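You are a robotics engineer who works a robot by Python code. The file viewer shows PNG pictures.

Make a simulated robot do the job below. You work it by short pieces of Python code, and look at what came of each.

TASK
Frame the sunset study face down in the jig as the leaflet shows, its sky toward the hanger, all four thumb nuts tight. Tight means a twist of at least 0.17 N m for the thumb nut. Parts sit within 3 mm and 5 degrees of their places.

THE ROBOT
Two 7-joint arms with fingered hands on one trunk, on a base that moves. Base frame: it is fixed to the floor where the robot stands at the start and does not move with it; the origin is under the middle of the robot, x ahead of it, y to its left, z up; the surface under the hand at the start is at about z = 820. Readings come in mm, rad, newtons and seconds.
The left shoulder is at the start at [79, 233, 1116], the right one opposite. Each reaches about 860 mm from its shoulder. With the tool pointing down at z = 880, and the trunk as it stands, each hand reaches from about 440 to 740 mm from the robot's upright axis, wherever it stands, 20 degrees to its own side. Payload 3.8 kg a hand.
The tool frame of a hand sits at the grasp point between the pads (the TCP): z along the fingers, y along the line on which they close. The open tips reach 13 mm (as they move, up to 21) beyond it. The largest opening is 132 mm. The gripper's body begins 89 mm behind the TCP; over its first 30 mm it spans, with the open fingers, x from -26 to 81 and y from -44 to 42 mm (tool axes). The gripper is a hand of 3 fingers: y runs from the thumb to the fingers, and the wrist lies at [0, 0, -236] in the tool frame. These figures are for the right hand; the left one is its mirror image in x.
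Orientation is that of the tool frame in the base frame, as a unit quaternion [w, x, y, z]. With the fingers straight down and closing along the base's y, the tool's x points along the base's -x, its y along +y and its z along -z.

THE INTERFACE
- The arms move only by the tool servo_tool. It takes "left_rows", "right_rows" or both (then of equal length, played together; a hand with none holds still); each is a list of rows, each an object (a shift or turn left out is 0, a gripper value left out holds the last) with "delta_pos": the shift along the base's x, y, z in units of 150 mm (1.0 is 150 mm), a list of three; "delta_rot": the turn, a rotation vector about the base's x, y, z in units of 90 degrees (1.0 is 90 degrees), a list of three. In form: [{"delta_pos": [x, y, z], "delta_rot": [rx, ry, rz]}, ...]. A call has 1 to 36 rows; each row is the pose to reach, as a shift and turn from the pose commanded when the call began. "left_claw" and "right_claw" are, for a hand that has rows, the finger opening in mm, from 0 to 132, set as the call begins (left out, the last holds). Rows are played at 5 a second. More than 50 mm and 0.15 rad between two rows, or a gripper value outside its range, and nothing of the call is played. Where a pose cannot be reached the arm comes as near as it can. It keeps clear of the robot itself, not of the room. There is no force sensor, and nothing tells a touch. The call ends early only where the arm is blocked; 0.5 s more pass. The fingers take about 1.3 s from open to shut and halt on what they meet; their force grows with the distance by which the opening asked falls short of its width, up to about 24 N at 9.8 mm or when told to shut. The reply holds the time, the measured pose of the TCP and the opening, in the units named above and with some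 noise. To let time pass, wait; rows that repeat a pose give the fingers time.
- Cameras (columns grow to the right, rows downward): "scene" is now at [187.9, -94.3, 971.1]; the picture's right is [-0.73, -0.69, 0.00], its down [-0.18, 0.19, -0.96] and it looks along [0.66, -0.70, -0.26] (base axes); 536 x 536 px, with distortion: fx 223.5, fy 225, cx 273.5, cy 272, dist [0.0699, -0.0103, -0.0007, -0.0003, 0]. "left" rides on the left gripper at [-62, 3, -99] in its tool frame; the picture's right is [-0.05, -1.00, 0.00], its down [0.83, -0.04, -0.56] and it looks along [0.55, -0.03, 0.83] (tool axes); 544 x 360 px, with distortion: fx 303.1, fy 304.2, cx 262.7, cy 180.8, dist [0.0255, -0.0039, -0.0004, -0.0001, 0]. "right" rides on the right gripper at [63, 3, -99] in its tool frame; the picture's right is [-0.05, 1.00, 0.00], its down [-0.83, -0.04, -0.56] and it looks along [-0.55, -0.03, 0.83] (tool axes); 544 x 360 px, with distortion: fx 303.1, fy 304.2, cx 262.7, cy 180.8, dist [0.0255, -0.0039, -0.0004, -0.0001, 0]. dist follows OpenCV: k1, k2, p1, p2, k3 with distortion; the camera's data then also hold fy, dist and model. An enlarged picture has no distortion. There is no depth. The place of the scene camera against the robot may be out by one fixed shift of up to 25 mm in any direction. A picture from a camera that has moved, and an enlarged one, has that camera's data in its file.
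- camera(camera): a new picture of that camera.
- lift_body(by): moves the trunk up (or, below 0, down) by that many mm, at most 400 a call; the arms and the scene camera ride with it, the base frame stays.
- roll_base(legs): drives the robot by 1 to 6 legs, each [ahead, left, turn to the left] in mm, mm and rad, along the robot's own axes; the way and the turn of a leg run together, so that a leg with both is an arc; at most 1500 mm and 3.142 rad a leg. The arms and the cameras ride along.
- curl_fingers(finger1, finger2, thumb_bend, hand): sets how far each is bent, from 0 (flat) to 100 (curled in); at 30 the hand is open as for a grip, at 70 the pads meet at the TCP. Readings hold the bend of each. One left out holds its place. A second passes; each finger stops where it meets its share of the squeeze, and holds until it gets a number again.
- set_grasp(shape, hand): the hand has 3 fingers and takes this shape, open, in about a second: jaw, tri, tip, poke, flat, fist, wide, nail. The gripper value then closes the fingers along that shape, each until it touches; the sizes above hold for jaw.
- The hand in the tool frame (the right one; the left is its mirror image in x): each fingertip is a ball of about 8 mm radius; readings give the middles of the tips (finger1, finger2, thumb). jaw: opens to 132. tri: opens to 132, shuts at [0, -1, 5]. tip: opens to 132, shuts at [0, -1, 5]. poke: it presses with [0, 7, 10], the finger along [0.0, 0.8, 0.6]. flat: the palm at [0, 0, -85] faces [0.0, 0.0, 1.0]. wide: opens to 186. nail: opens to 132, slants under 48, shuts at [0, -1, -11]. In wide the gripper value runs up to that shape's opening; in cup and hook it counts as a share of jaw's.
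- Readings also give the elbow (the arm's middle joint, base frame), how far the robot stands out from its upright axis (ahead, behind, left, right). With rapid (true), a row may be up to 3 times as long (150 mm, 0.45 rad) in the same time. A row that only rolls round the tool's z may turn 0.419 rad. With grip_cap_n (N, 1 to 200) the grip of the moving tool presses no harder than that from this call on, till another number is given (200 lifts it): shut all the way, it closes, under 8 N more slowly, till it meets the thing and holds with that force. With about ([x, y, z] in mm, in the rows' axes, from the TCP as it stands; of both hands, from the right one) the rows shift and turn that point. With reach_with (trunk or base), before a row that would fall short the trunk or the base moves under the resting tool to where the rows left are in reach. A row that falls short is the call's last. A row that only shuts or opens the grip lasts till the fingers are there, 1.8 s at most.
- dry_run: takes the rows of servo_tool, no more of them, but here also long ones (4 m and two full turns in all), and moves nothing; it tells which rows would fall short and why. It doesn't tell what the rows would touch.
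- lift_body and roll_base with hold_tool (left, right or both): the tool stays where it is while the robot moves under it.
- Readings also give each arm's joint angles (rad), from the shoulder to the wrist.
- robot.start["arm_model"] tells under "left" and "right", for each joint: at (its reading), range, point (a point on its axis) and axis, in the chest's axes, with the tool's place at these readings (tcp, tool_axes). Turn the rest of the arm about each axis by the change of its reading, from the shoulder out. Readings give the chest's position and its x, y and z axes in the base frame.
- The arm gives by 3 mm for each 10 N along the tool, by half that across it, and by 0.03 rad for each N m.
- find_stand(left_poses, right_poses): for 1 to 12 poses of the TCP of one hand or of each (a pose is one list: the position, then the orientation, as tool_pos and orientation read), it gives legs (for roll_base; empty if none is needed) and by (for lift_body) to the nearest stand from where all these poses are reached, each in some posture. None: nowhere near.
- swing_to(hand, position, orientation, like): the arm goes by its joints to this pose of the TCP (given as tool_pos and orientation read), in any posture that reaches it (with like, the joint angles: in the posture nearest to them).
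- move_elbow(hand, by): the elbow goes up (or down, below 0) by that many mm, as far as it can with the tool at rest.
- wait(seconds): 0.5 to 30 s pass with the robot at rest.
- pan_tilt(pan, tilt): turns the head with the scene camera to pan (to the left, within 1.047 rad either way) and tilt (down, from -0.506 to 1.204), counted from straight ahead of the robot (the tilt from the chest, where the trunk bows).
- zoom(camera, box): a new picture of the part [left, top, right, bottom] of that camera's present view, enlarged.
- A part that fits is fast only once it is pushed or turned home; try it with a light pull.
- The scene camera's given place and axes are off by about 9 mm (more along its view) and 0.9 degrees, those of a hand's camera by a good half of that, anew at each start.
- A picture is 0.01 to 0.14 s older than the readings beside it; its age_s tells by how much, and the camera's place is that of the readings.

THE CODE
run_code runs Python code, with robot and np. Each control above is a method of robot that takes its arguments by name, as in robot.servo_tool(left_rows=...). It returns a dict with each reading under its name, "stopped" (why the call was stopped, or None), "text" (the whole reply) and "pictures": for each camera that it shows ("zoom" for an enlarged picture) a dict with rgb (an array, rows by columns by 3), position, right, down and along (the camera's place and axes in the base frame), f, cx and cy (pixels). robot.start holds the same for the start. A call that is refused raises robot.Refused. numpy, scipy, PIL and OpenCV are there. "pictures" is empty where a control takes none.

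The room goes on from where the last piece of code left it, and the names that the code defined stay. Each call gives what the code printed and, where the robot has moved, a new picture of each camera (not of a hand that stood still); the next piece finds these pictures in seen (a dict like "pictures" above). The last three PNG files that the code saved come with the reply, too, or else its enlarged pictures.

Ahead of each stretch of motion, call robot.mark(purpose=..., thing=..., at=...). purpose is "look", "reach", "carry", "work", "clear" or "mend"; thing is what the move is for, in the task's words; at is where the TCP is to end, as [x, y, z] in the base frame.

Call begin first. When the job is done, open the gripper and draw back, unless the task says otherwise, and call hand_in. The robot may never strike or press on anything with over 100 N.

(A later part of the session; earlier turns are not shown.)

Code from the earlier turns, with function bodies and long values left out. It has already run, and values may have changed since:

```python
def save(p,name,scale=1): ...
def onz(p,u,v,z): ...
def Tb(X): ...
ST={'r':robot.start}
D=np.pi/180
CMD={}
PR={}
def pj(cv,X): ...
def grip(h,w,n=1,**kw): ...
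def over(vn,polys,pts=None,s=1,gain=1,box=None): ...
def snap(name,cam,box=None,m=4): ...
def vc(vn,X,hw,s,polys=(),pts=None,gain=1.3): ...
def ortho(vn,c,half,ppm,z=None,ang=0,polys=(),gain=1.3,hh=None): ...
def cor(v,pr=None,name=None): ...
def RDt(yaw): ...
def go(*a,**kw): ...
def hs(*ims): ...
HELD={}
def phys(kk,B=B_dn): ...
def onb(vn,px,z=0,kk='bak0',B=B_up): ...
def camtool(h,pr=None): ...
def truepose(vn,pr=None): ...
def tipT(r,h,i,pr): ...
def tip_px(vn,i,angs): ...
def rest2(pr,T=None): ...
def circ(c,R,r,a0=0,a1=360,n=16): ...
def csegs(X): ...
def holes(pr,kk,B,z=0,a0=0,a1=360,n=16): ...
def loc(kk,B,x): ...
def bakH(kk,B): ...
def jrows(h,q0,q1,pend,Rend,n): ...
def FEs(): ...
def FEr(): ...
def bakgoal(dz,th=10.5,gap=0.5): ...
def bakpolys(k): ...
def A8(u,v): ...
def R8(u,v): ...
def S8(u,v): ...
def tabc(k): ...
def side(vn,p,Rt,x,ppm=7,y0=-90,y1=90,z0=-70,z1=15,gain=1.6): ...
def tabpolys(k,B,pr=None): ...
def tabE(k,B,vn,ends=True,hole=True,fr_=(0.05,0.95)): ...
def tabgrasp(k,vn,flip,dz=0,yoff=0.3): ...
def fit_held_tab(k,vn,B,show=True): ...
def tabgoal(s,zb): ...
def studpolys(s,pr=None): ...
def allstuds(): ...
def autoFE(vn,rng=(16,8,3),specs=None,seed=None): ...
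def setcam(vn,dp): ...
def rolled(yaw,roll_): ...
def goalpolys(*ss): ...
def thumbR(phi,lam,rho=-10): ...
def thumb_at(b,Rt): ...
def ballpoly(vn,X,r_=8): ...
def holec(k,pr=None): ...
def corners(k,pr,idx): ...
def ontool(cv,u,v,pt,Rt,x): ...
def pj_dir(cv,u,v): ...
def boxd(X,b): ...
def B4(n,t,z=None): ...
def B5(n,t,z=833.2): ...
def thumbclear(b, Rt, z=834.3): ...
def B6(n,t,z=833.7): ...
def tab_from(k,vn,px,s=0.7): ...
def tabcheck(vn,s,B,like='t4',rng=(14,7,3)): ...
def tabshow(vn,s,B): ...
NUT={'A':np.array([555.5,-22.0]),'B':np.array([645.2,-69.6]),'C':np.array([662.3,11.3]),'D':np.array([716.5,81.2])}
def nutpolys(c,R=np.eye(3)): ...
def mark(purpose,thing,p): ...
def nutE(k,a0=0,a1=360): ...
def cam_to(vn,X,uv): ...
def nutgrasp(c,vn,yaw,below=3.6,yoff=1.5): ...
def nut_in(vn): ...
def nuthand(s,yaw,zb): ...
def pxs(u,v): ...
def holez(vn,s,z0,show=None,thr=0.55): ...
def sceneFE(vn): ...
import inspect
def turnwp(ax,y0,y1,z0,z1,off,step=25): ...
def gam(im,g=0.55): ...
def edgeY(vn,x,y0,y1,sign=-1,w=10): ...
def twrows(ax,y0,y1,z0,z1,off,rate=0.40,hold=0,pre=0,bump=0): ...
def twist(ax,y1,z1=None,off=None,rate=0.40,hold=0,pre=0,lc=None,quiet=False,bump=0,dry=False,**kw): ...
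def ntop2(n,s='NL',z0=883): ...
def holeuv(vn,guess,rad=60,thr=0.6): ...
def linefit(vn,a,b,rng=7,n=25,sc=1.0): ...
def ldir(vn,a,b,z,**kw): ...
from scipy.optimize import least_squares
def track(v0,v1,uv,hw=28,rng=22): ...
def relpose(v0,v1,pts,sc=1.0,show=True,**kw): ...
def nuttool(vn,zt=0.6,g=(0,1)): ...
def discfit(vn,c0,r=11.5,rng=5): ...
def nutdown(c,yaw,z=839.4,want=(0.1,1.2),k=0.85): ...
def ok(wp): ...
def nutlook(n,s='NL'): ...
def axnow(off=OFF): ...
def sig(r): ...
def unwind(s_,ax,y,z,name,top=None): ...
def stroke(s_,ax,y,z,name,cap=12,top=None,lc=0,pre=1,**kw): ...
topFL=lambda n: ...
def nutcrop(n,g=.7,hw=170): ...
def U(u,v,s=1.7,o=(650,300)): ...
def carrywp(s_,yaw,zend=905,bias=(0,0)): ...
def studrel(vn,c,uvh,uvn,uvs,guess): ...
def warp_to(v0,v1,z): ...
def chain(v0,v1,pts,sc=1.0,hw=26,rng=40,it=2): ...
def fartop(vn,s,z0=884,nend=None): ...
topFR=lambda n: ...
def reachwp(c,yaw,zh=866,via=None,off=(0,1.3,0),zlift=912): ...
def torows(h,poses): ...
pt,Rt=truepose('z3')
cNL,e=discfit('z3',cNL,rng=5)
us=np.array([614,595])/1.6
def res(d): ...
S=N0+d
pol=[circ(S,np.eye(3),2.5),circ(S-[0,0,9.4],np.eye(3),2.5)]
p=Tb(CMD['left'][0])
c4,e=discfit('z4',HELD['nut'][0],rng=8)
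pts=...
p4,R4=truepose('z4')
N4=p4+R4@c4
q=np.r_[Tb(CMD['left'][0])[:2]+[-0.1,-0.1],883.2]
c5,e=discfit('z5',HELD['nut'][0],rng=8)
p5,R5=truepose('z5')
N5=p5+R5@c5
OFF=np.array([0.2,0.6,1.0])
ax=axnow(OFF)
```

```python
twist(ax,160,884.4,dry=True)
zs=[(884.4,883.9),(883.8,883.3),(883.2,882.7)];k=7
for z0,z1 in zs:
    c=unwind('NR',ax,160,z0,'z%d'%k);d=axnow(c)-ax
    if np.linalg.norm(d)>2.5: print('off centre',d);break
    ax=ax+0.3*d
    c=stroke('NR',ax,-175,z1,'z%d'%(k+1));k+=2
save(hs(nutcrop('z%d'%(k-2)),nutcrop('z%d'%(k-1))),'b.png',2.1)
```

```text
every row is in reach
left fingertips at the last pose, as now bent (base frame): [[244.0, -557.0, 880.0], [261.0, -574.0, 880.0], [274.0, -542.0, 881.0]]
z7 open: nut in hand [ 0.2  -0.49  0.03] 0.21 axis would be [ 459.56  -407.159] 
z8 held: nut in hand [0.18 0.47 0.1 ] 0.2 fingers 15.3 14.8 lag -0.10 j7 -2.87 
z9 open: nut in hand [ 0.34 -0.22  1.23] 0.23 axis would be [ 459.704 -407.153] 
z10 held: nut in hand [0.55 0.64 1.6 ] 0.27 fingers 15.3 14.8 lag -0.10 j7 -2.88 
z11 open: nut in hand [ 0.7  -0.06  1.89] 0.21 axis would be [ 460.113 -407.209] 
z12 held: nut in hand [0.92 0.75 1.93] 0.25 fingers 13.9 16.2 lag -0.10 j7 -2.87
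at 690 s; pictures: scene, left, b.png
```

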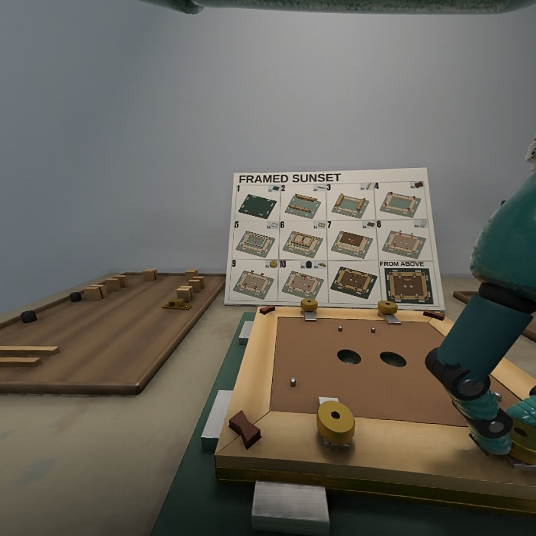

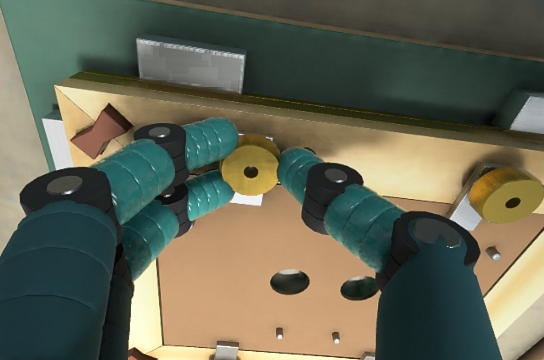

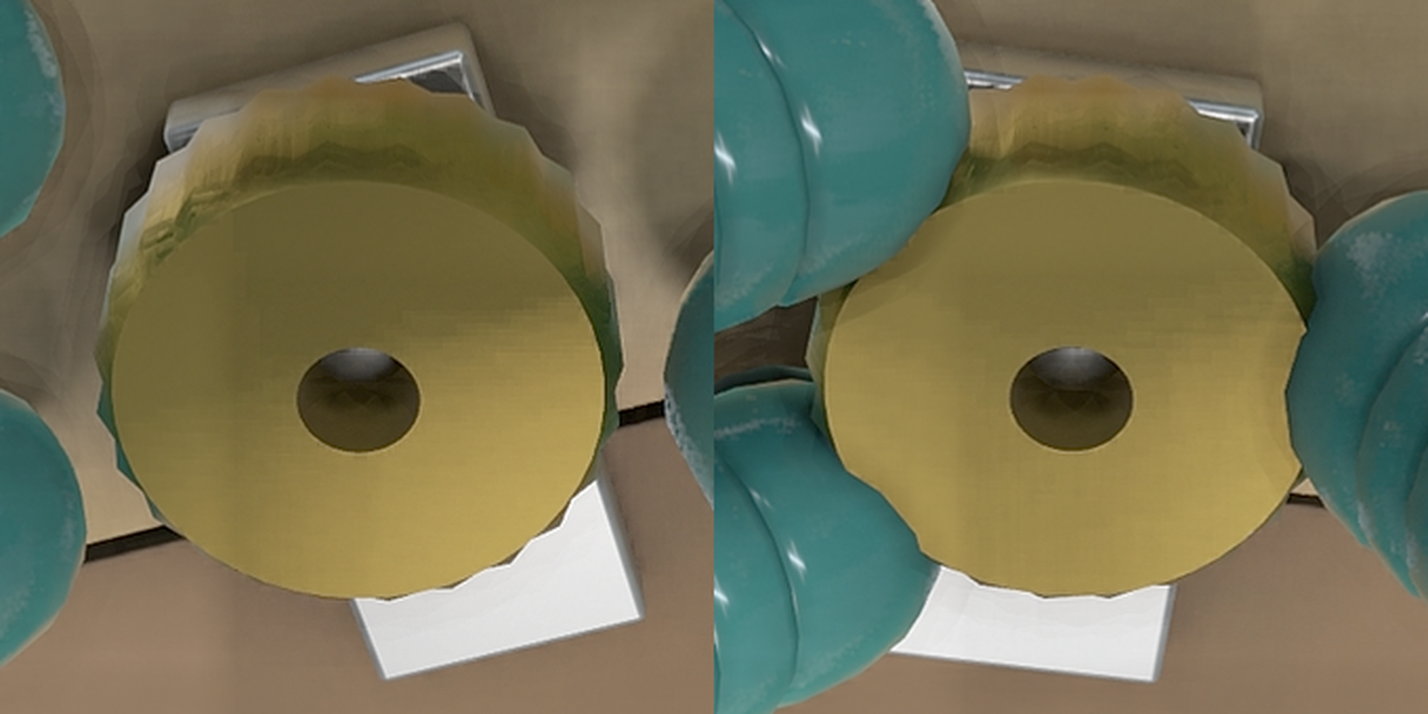

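```python
c=unwind('NR',ax,70,882.4,'z13');d=axnow(c)-ax;print(ax,d)
c=stroke('NR',ax+0.4*d,-80,882.3,'z14',cap=200,rate=0.3)
save(hs(nutcrop('z13'),nutcrop('z14')),'b.png',2.1)
save(gam(cor('z14')['rgb'][300:1000,650:1500],.7),'a.png',1.7)
```

```text
z13 open: nut in hand [ 0.61 -0.57  1.55] 0.21 axis would be [ 460.585 -408.31 ] 
[ 459.628 -407.524] [ 0.957 -0.786]
z14 held: nut in hand [0.96 1.04 0.31] 0.19 fingers 14.1 15.3 lag 0.75 j7 -1.21
at 698 s; pictures: scene, left, b.png, a.png
```

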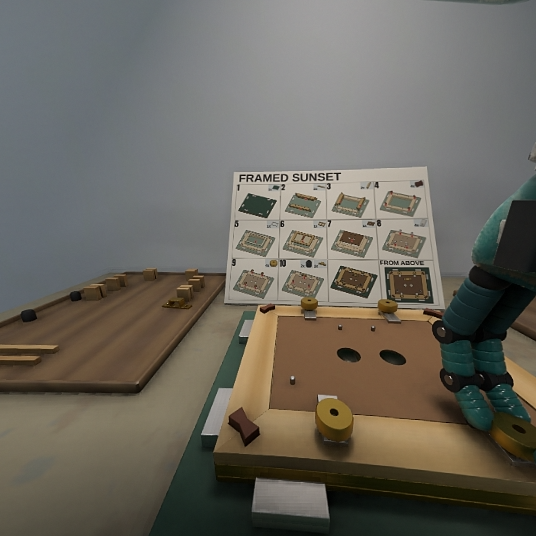

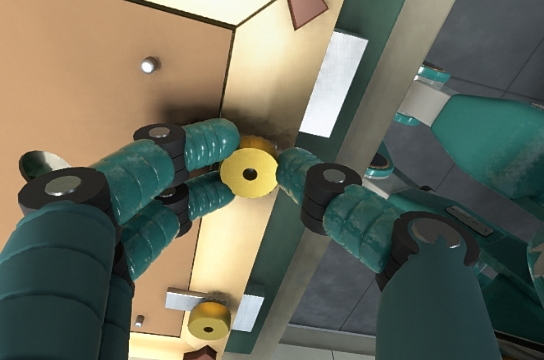

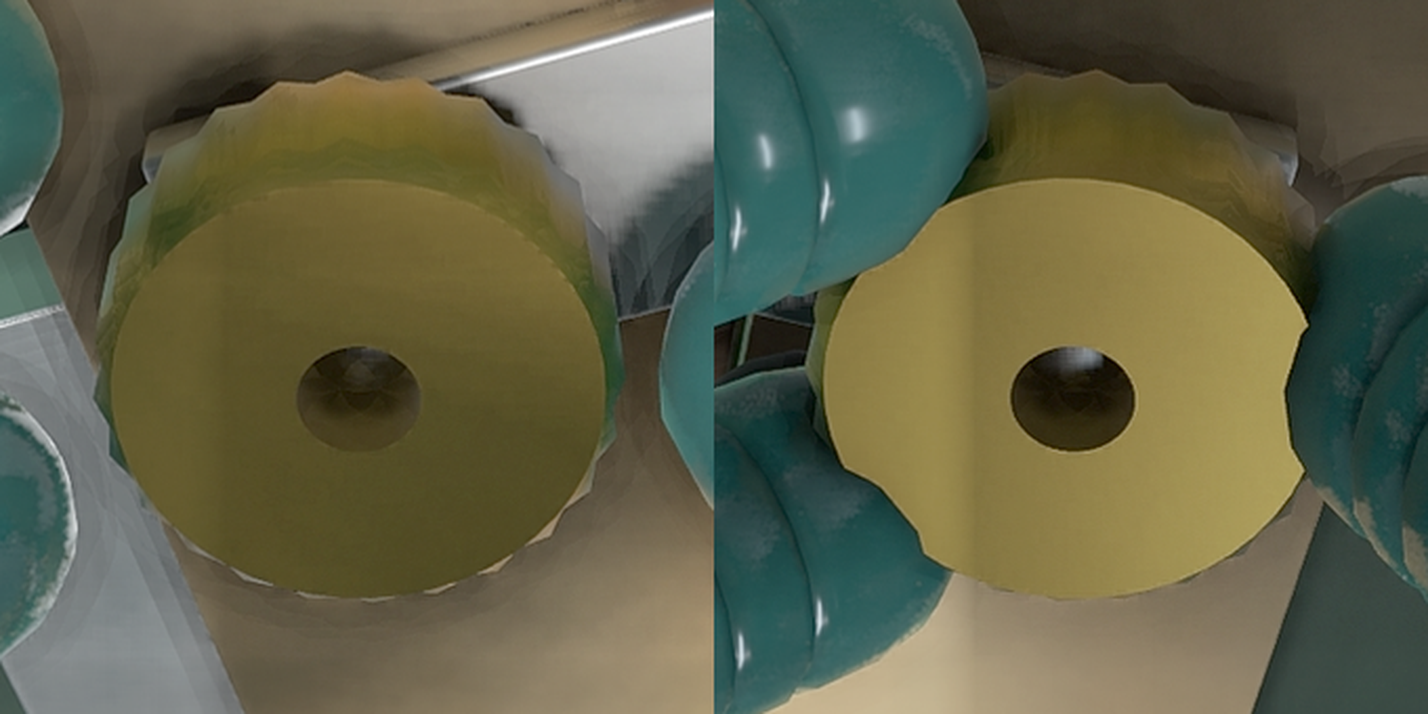

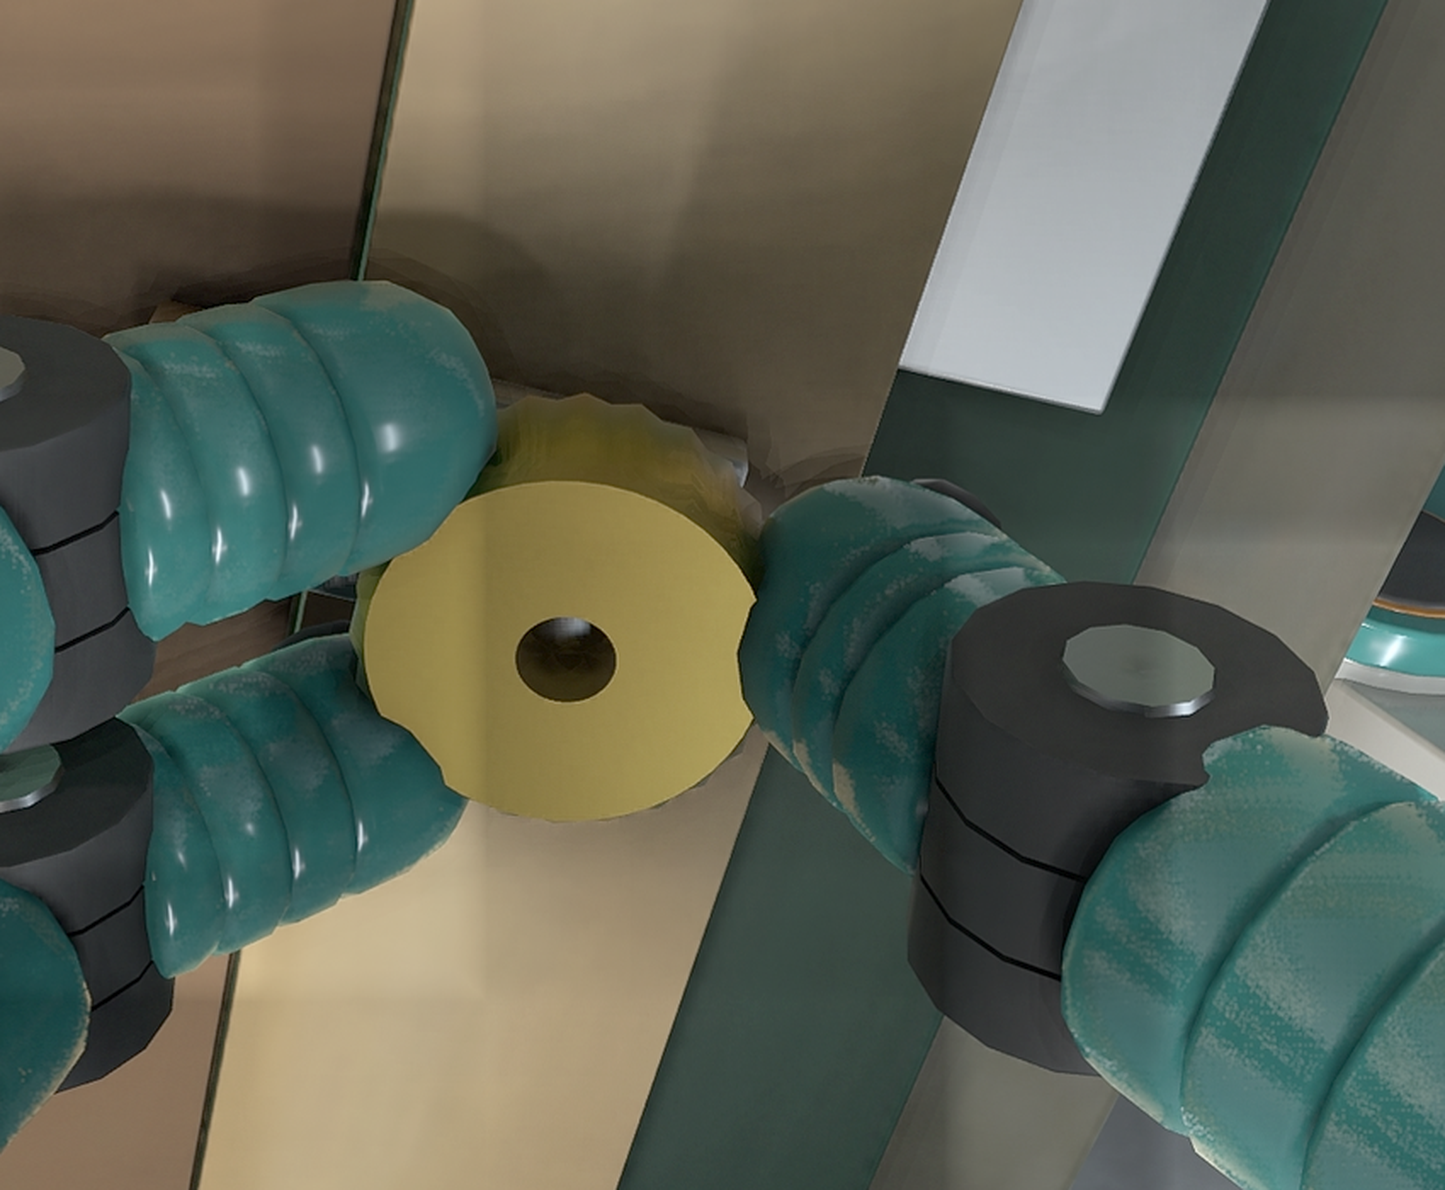

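```python
cv=cor('z14');A=onz(cv,*U(174,299),863.9);B=onz(cv,*U(744,437),863.9);print('tab',np.degrees(np.arctan2(*(B-A)[1::-1])),A,B)
for k,(a,b,z) in dict(rail=((410,20),(368,260),863.9),out=((745,810),(622,1180),863.9)).items():
    r_=ldir('z14',U(*a),U(*b),z,rng=3);print(k,round(r_[0],2),r_[1],r_[2])
snap('z14t','scene',[447,395,536,484],m=6);PR['v_z14t']=PR['v_u4s'].copy()
save(hs(gam(cor('z6t')['rgb'],.7),gam(cor('z14t')['rgb'],.7)),'a.png',1.5)
```

```text
tab 178.5546626933188 [ 486.223 -413.066  863.9  ] [ 450.049 -412.154  863.9  ]
rail 89.41 [ 475.115 -432.953  863.9  ] [ 475.266 -418.291  863.9  ]
out 89.77 [ 442.268 -383.563  863.9  ] [ 442.423 -344.744  863.9  ]
at 698 s; pictures: a.png
```

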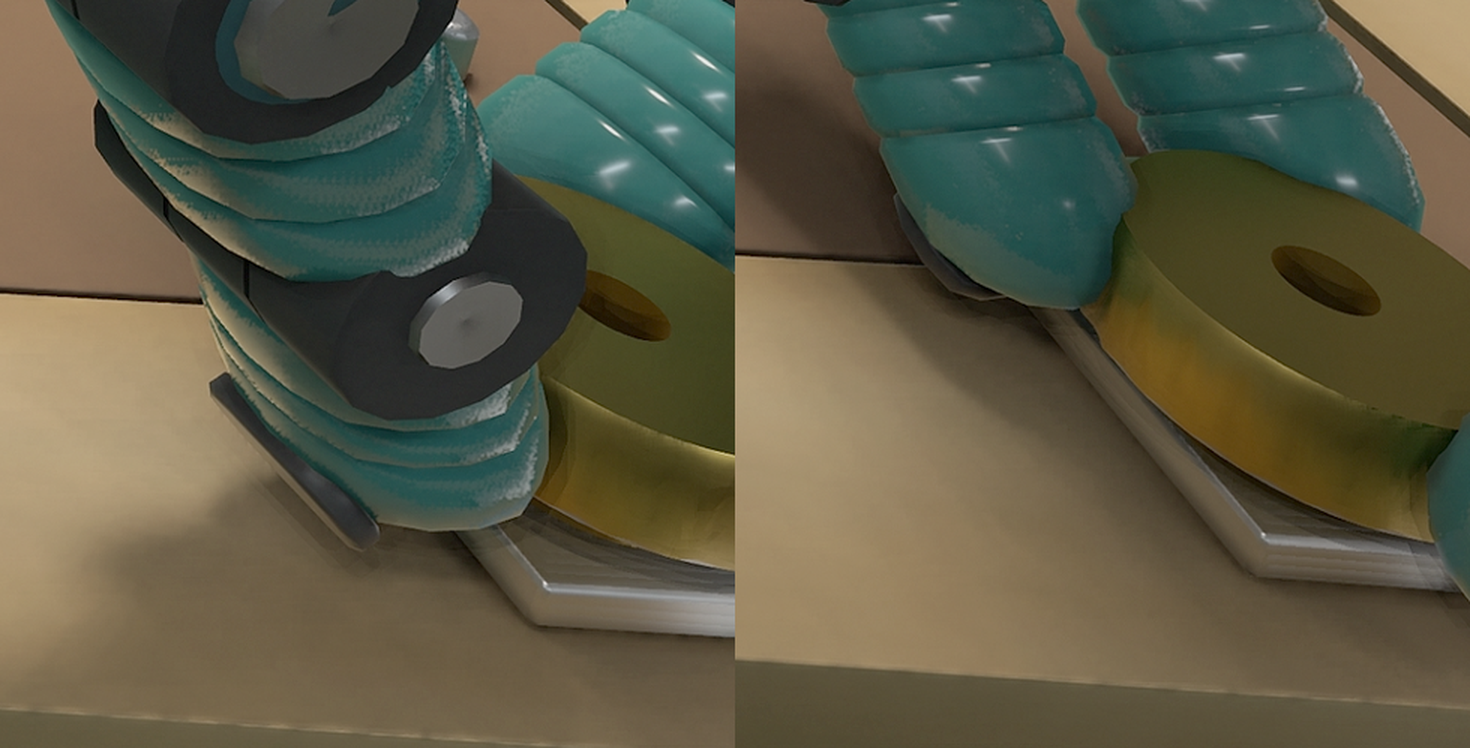

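```python
mark('clear','thumb nut',Tb(CMD['left'][0]))
r=grip('left',30);nutlook('z15','NR');print(sig(r))
save(gam(cor('z14')['rgb'],.7),'a.png',0.68);save(gam(cor('z15')['rgb'],.7),'b.png',0.68)
```

```text
left pos [ 458.944 -409.193  883.3  ] yaw -80.23 z-axis [  -0.4    0.5 -100. ] err [-0.511 -1.053  1.   ] [ 0.265  0.248 -0.235] grip 30.0 tri 
   tips [[-12.6, 21.6, 4.7], [11.3, 23.2, 4.8], [-0.2, -24.5, 4.6]] q [2.08, 0.265, -1.518, 1.599, -1.431, 1.333, -1.223] elbow [ 483. -118. 1185.]
t 699.1 base [ 104.818 -266.002] head -0.003 chest z 1132.5 stopped None
fingers 21.6 23.2 lag -0.23 j7 -1.22
at 699 s; pictures: scene, left, a.png, b.png
```

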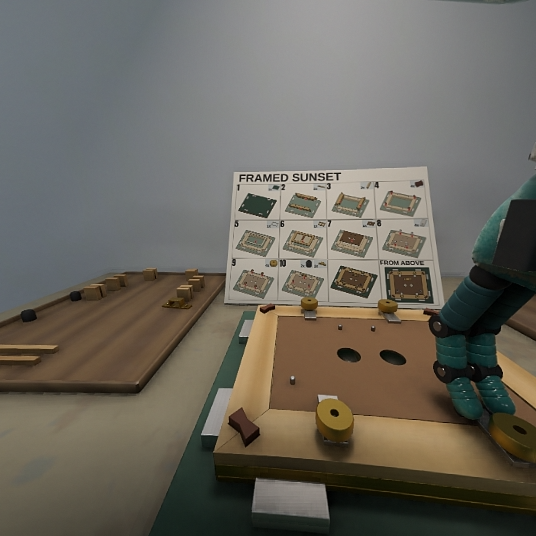

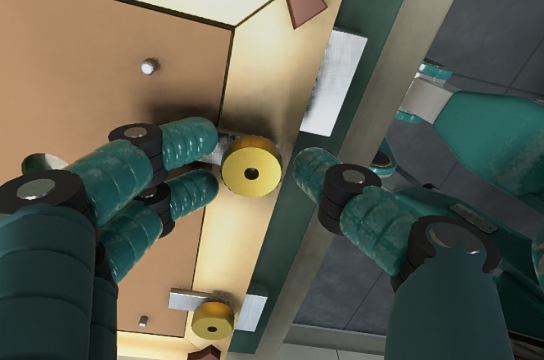

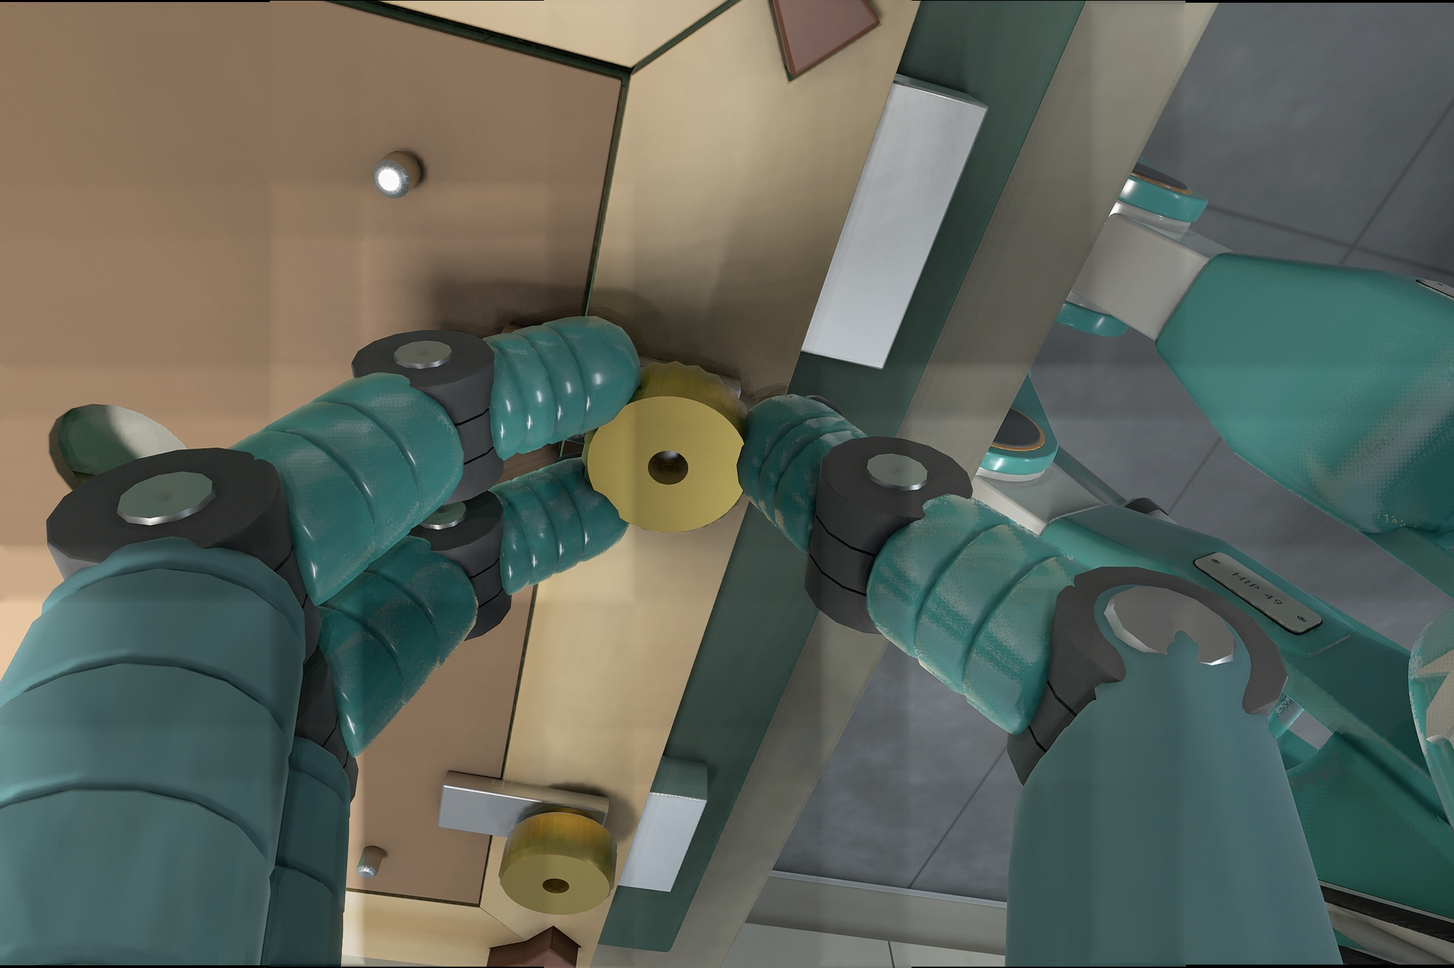

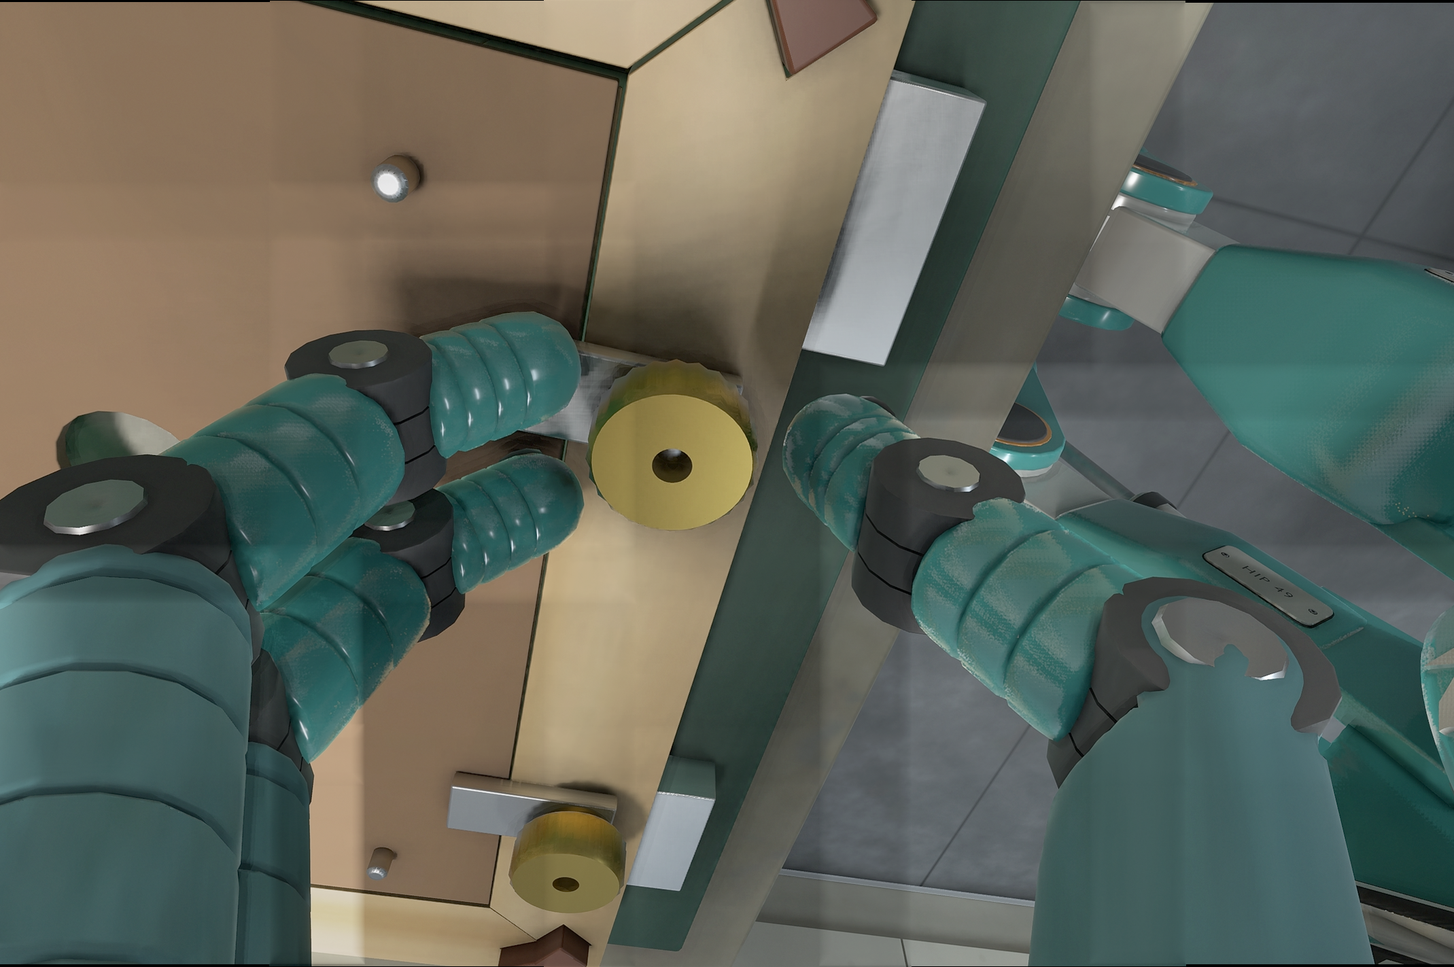

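```python
pts=[(985,106,846),(883,367,846),(705,797,846),(672,890,846),(668,948,828),(1353,247,0),(910,888,0),(889,942,0),(1205,200,40),(1157,342,250),(1215,256,250),(1217,561,250),(1302,619,250),(1048,520,250)]
x=relpose('z14','z15',pts,sc=0.68,rng=32);print('twist N m',abs(x[2])*D/0.03)
# bumpers: fix the height of the views by the nut D (top 838.7), then fit both bumpers in two views
for vn in ('z1','z2'):
    pt,Rt=truepose(vn);c,e=discfit(vn,[-0.7,0.5,28.3] if vn=='z1' else [-0.15,1,1.0],rng=4);Xn=pt+Rt@c;print(vn,Xn)
    setcam(vn,np.r_[NUT['D'],838.7]-Xn);PR['v_'+vn+'b']=PR['v_'+vn].copy()
save(gam(cor('z2b')['rgb']),'a.png',1.2);print(cor('z2b')['rgb'].shape,cor('z1b')['rgb'].shape)
```

```text
11 pts rot [ 0.016  0.004 -0.851] +- [0.01  0.008 0.011] shift [0.26 0.02 0.11] rms 0.33
twist N m 0.4951795386728284
z1 [714.619  83.585 839.892]
z2 [717.513  83.579 840.168]
(357, 1138, 3) (358, 1040, 3)
at 699 s; pictures: a.png
```

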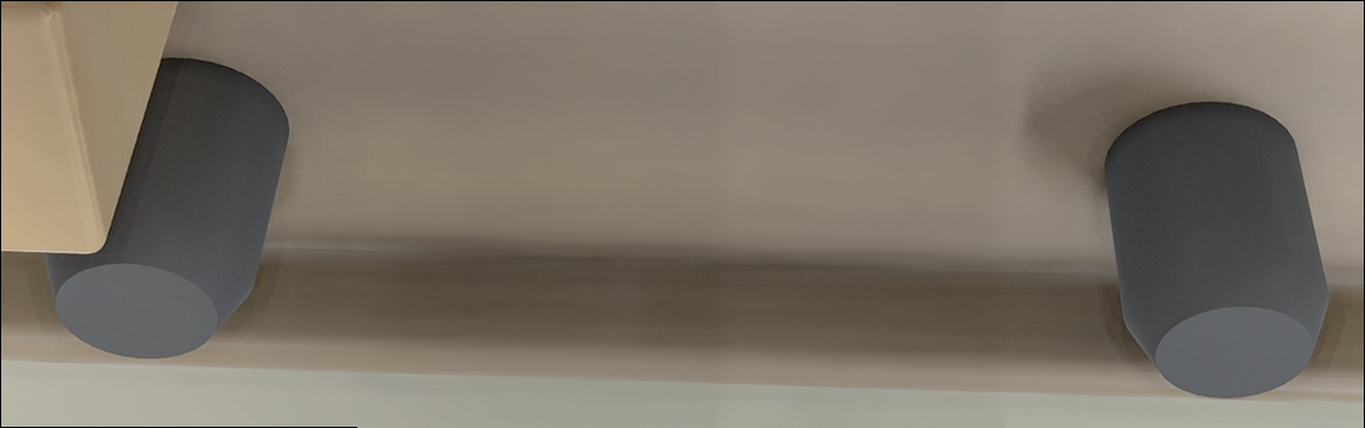

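```python
I3=np.eye(3);ang=np.arange(0,360,3)*D
def ringuv(cv,c,r): return pj(cv,np.array(c,float)+r*np.c_[np.cos(ang),np.sin(ang),0*ang])
OBS={'z1b':(1.3,dict(top=(1161,1313,308,406),base=(1116,None,131,None),sh=(None,1327,None,None)),dict(top=(112,266,263,364),base=(None,329,86,None),sh=(99,None,None,None))),
     'z2b':(1.2,dict(top=(1155,1313,307,398),base=(1105,None,102,None),sh=(None,1328,None,None)),dict(top=(55,217,264,358),base=(None,289,58,None)))}
def res(p):
    R_,r_,h,h1=p[4:8];o=[]
    for vn,(s,*bs) in OBS.items():
        cv=cor(vn)
        for c,b in zip((p[:2],p[2:4]),bs):
            for k,ob in b.items():
                z,rr={'top':(824.9+h,r_),'base':(824.9,R_),'sh':(824.9+h1,R_)}[k];u=ringuv(cv,np.r_[c,z],rr)*s
                m=(u[:,0].min(),u[:,0].max(),u[:,1].min(),u[:,1].max());o+=[a-b_ for a,b_ in zip(m,ob) if b_ is not None]
    return np.array(o)
s=least_squares(res,[675,168,758,168,8,6,18,15]);print(s.x.round(2),np.sqrt(np.mean(s.fun**2)))
BP=s.x.copy()
def bpolys(c,R=I3,):
    """c: centre of the top face"""
    c=np.array(c,float);z=R[:,2];return [circ(c,R,BP[5],n=24),circ(c-(BP[6]-BP[7])*z,R,BP[4],n=24),circ(c-BP[6]*z,R,BP[4],n=24)]
BUMP={'N':np.r_[BP[:2],824.9+BP[6]],'F':np.r_[BP[2:4],824.9+BP[6]]}
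save(over('z1b',bpolys(BUMP['N'])+bpolys(BUMP['F']),None,s=1.3,gain=2),'a.png')
c1=cor('z1b');print('rim foot',[onz(c1,u/1.3,v/1.3,824.9) for u,v in ((400,283),(1050,305))],'rim top',[onz(c1,u/1.3,v/1.3,835) for u,v in ((400,398),(1050,420))])
print('block corners',[onz(c1,u/1.3,v/1.3,850) for u,v in ((168,216),(32,211))],onz(cor('z1'),497/.68,617/.68,824.9))
save(ortho('z1',*([] )) if False else gam(cor('z1')['rgb'][780:1150,450:950],.7),'b.png',2)
```

```text
[674.76 171.45 757.73 170.21   8.     5.97  16.8   12.47] 1.4717690023793115
rim foot [array([744.461, 185.8  , 824.9  ]), array([686.85 , 185.891, 824.9  ])] rim top [array([743.108, 188.467, 835.   ]), array([687.383, 188.71 , 835.   ])]
block corners [array([755.526, 150.062, 850.   ]), array([765.049, 150.019, 850.   ])] [755.348 152.269 824.9  ]
at 699 s; pictures: a.png, b.png
```

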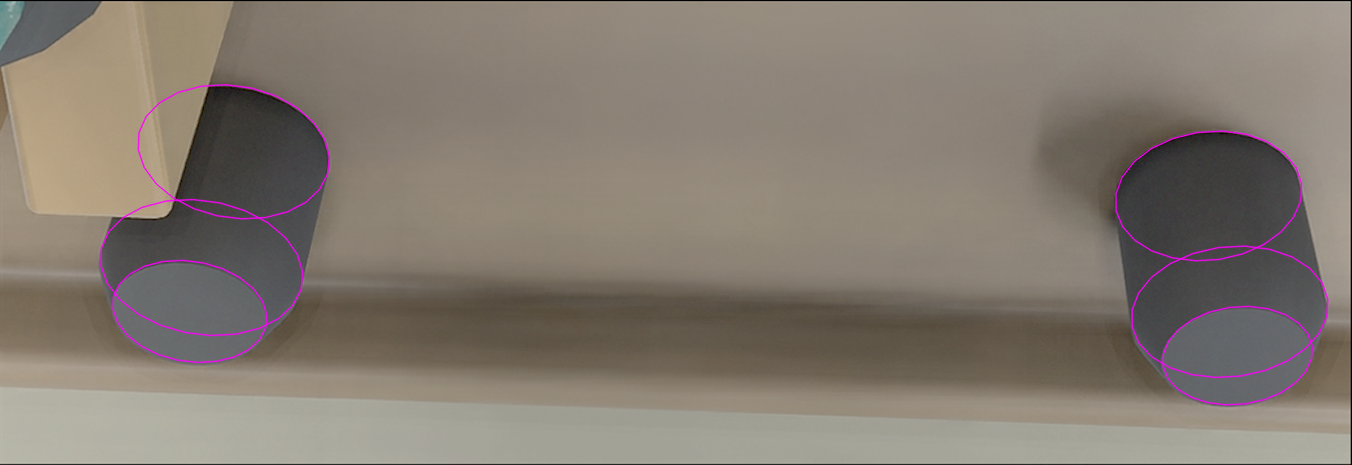

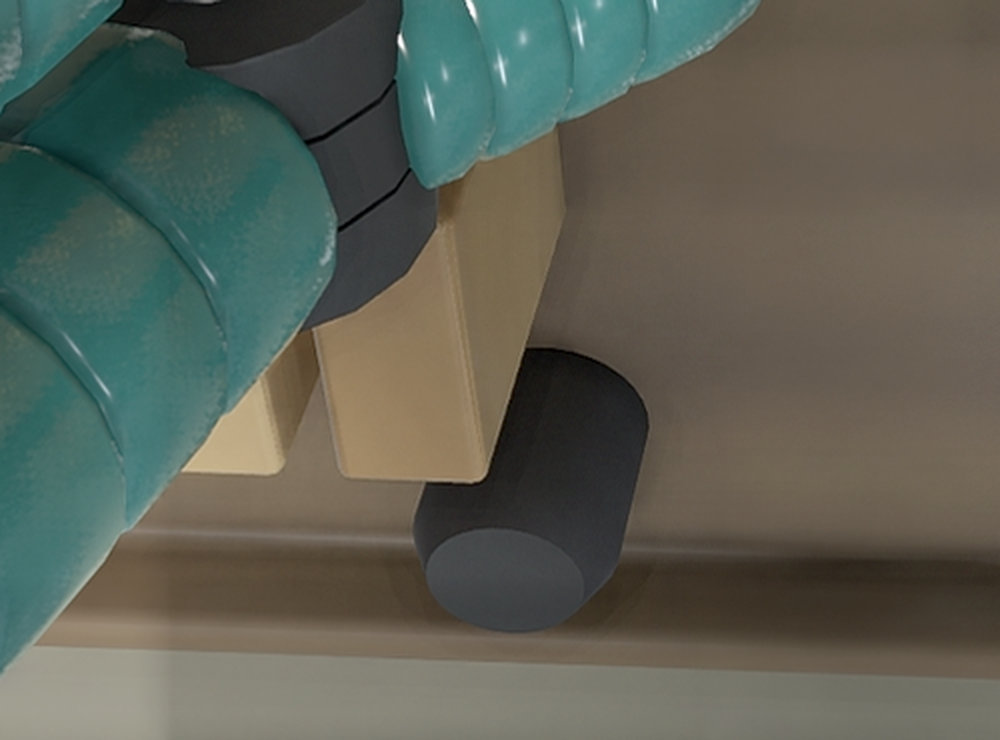

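```python
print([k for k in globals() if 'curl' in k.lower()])
BOFF=np.array([-6,0.,0])
wp=reachwp(BUMP['N'][:2],105,off=BOFF);go(left=wp,dry=True)
e=np.r_[BUMP['F'][:2]-(RDt(105)@BOFF)[:2],840]
go(left=wp[:3]+[(e+[0,0,30],105,30),(e,105,20)],dry=True)
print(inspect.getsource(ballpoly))
```

```text
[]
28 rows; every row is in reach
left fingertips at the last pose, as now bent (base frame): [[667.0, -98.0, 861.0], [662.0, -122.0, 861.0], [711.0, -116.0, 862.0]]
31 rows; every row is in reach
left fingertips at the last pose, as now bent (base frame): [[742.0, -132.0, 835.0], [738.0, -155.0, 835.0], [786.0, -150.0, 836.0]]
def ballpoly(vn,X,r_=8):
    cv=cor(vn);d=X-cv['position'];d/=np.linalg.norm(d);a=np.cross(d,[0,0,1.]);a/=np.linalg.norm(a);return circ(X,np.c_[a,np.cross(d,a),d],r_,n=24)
at 699 s; pictures: scene
```

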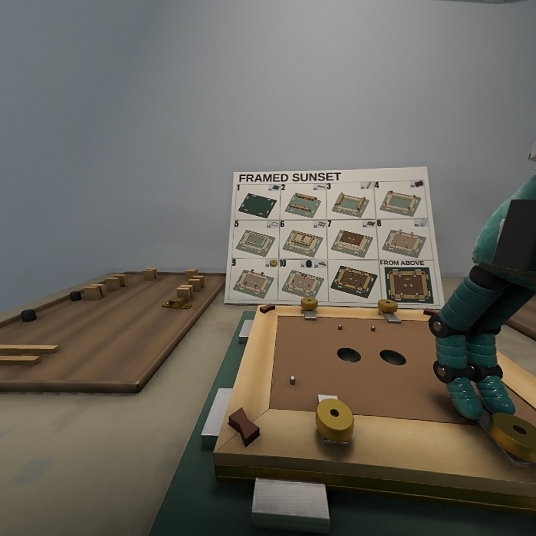

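```python
mark('reach','bumper',wp[-1][0]);r=go(left=wp)
snap('k1','left');PR['v_k1']=PR['v_u4'].copy()
c,e=discfit('k1',[-6,0,24.8],r=6,rng=22);c,e=discfit('k1',c,r=6,rng=6);print(c,e)
pt,Rt=truepose('k1');print(pt,pt+Rt@c)
save(over('k1',bpolys(pt+Rt@c),None,s=0.68,gain=1.6),'a.png');save(vc('k1',pt+Rt@c,200,2.5,bpolys(pt+Rt@c)[:1],gain=2.2),'b.png')
```

```text
left pos [677.408 164.874 866.5  ] yaw 104.82 z-axis [  -0.4    0.2 -100. ] err [ 1.099 -0.783  0.5  ] [ 0.1    0.206 -0.185] grip 30.5 tri 
   tips [[-12.4, 22.8, 5.0], [11.3, 23.2, 4.8], [-0.2, -24.5, 4.6]] q [1.841, 1.302, -1.799, 1.21, -1.213, 1.236, 0.476] elbow [ 392.  202. 1194.]
t 705.2 base [ 104.726 -266.042] head -0.003 chest z 1132.5 stopped None
[-6.676  0.007 25.133] 0.23459578848353158
[675.36  164.389 867.527] [673.624 170.902 842.411]
at 705 s; pictures: scene, left, a.png, b.png
```

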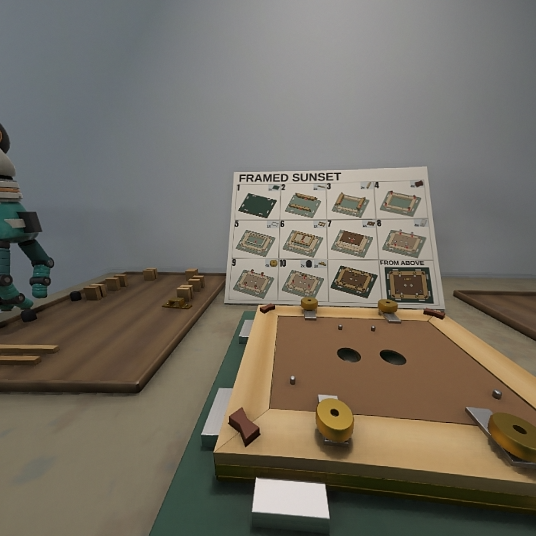

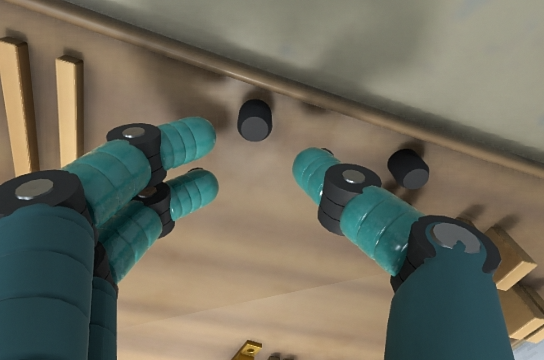

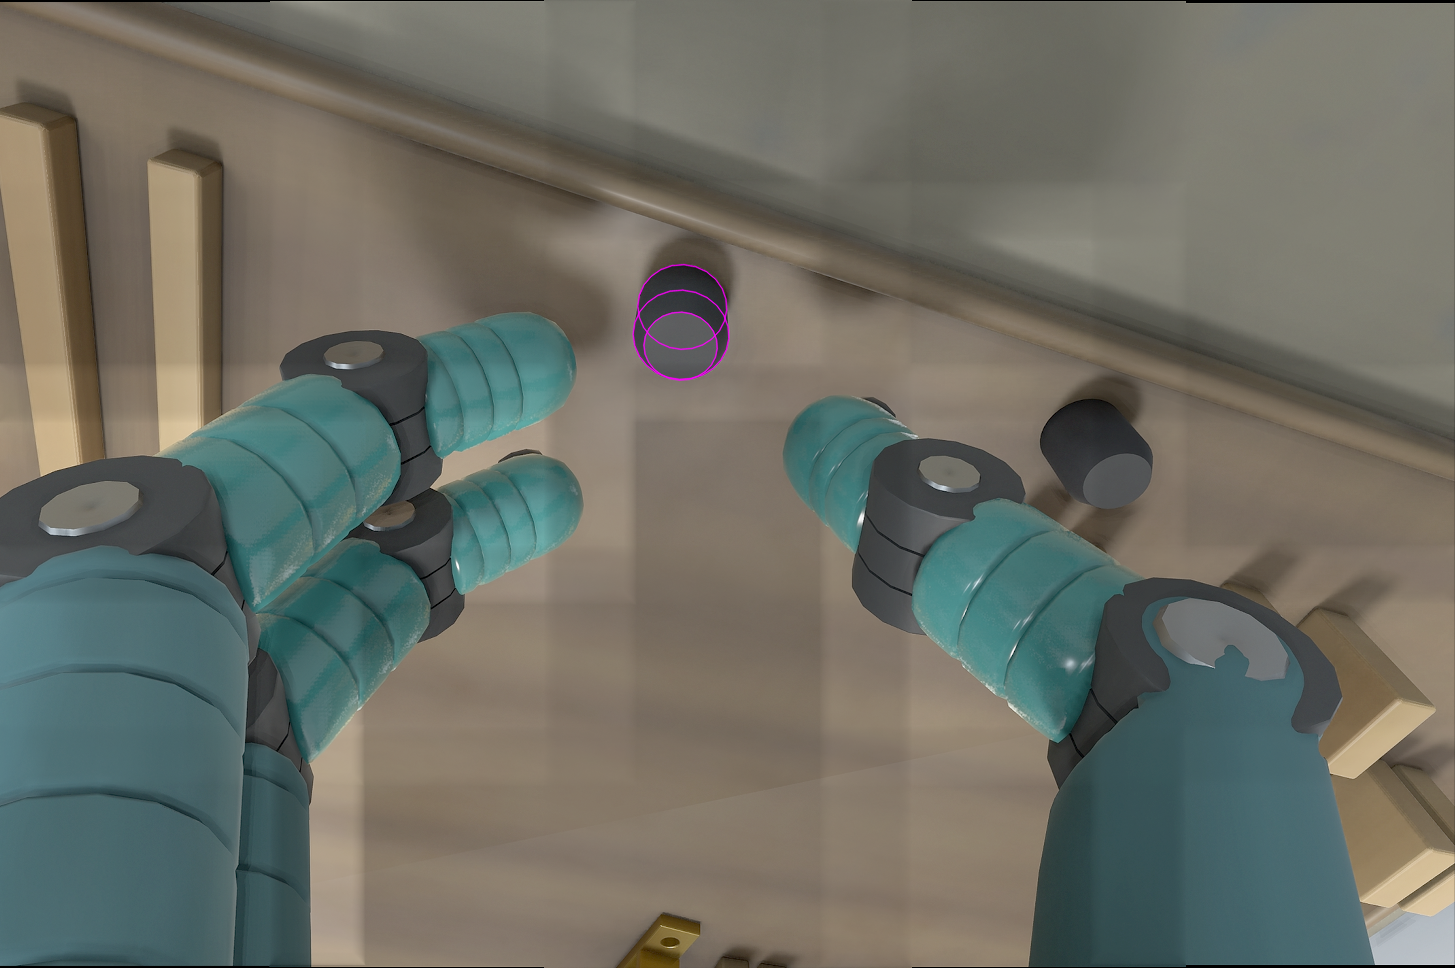

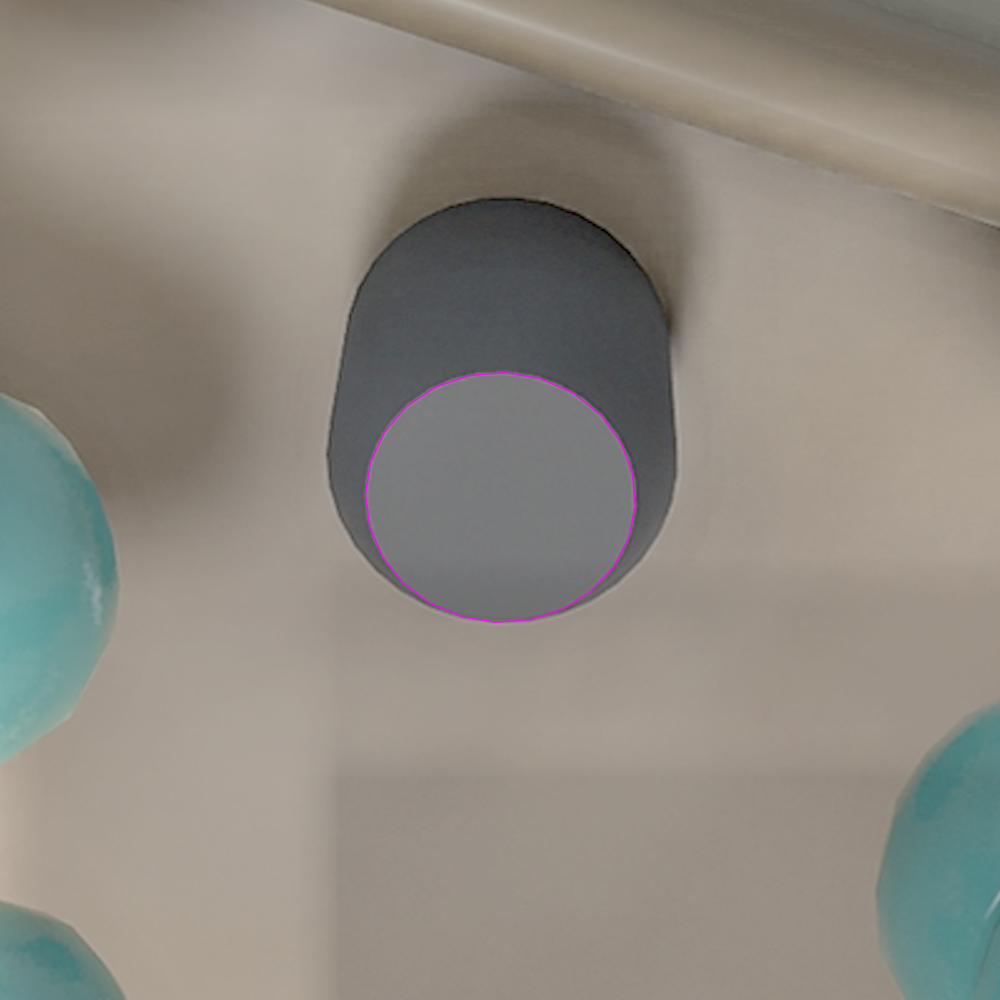

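```python
wp=nutdown(c,105,z=839.7,want=(-6,-0.3));mark('reach','bumper',wp[-1][0])
go(left=wp,grip_cap_n=10)
snap('k2','left');PR['v_k2']=PR['v_u4'].copy()
c2,e=discfit('k2',[-6,-0.3,-1.3],r=6,rng=18);c2,e=discfit('k2',c2,r=6,rng=6);print(c2,e)
print({k:v for k,v in ST['r'].items() if 'bend' in k or 'finger' in k})
pt,Rt=truepose('k2');save(vc('k2',pt+Rt@c2,380,1.4,bpolys(pt+Rt@c2),gain=1.8),'b.png')
```

```text
left pos [675.452 165.127 839.7  ] yaw 104.74 z-axis [  -0.4    0.2 -100. ] err [-0.457 -1.017 -0.   ] [ 0.1    0.206 -0.26 ] grip 30.5 tri 
   tips [[-12.4, 22.8, 5.0], [11.3, 23.2, 4.8], [-0.2, -24.5, 4.6]] q [1.791, 1.283, -1.799, 1.204, -1.22, 1.182, 0.476] elbow [ 398.  198. 1178.]
t 706.6 base [ 104.818 -266.002] head -0.003 chest z 1132.5 stopped None
[-5.891 -1.538 -2.227] 0.19331336797274862
{'left_bend': [61.0, 61.0, 61.0], 'left_fingertips': [[-12.4, 22.8, 5.0], [11.3, 23.2, 4.8], [-0.2, -24.5, 4.6]], 'right_bend': [62.0, 62.0, 62.0], 'right_fingertips': [[12.3, 21.9, 6.6], [-12.7, 22.3, 5.4], [0.2, -22.6, 4.5]]}
at 707 s; pictures: scene, left, b.png
```

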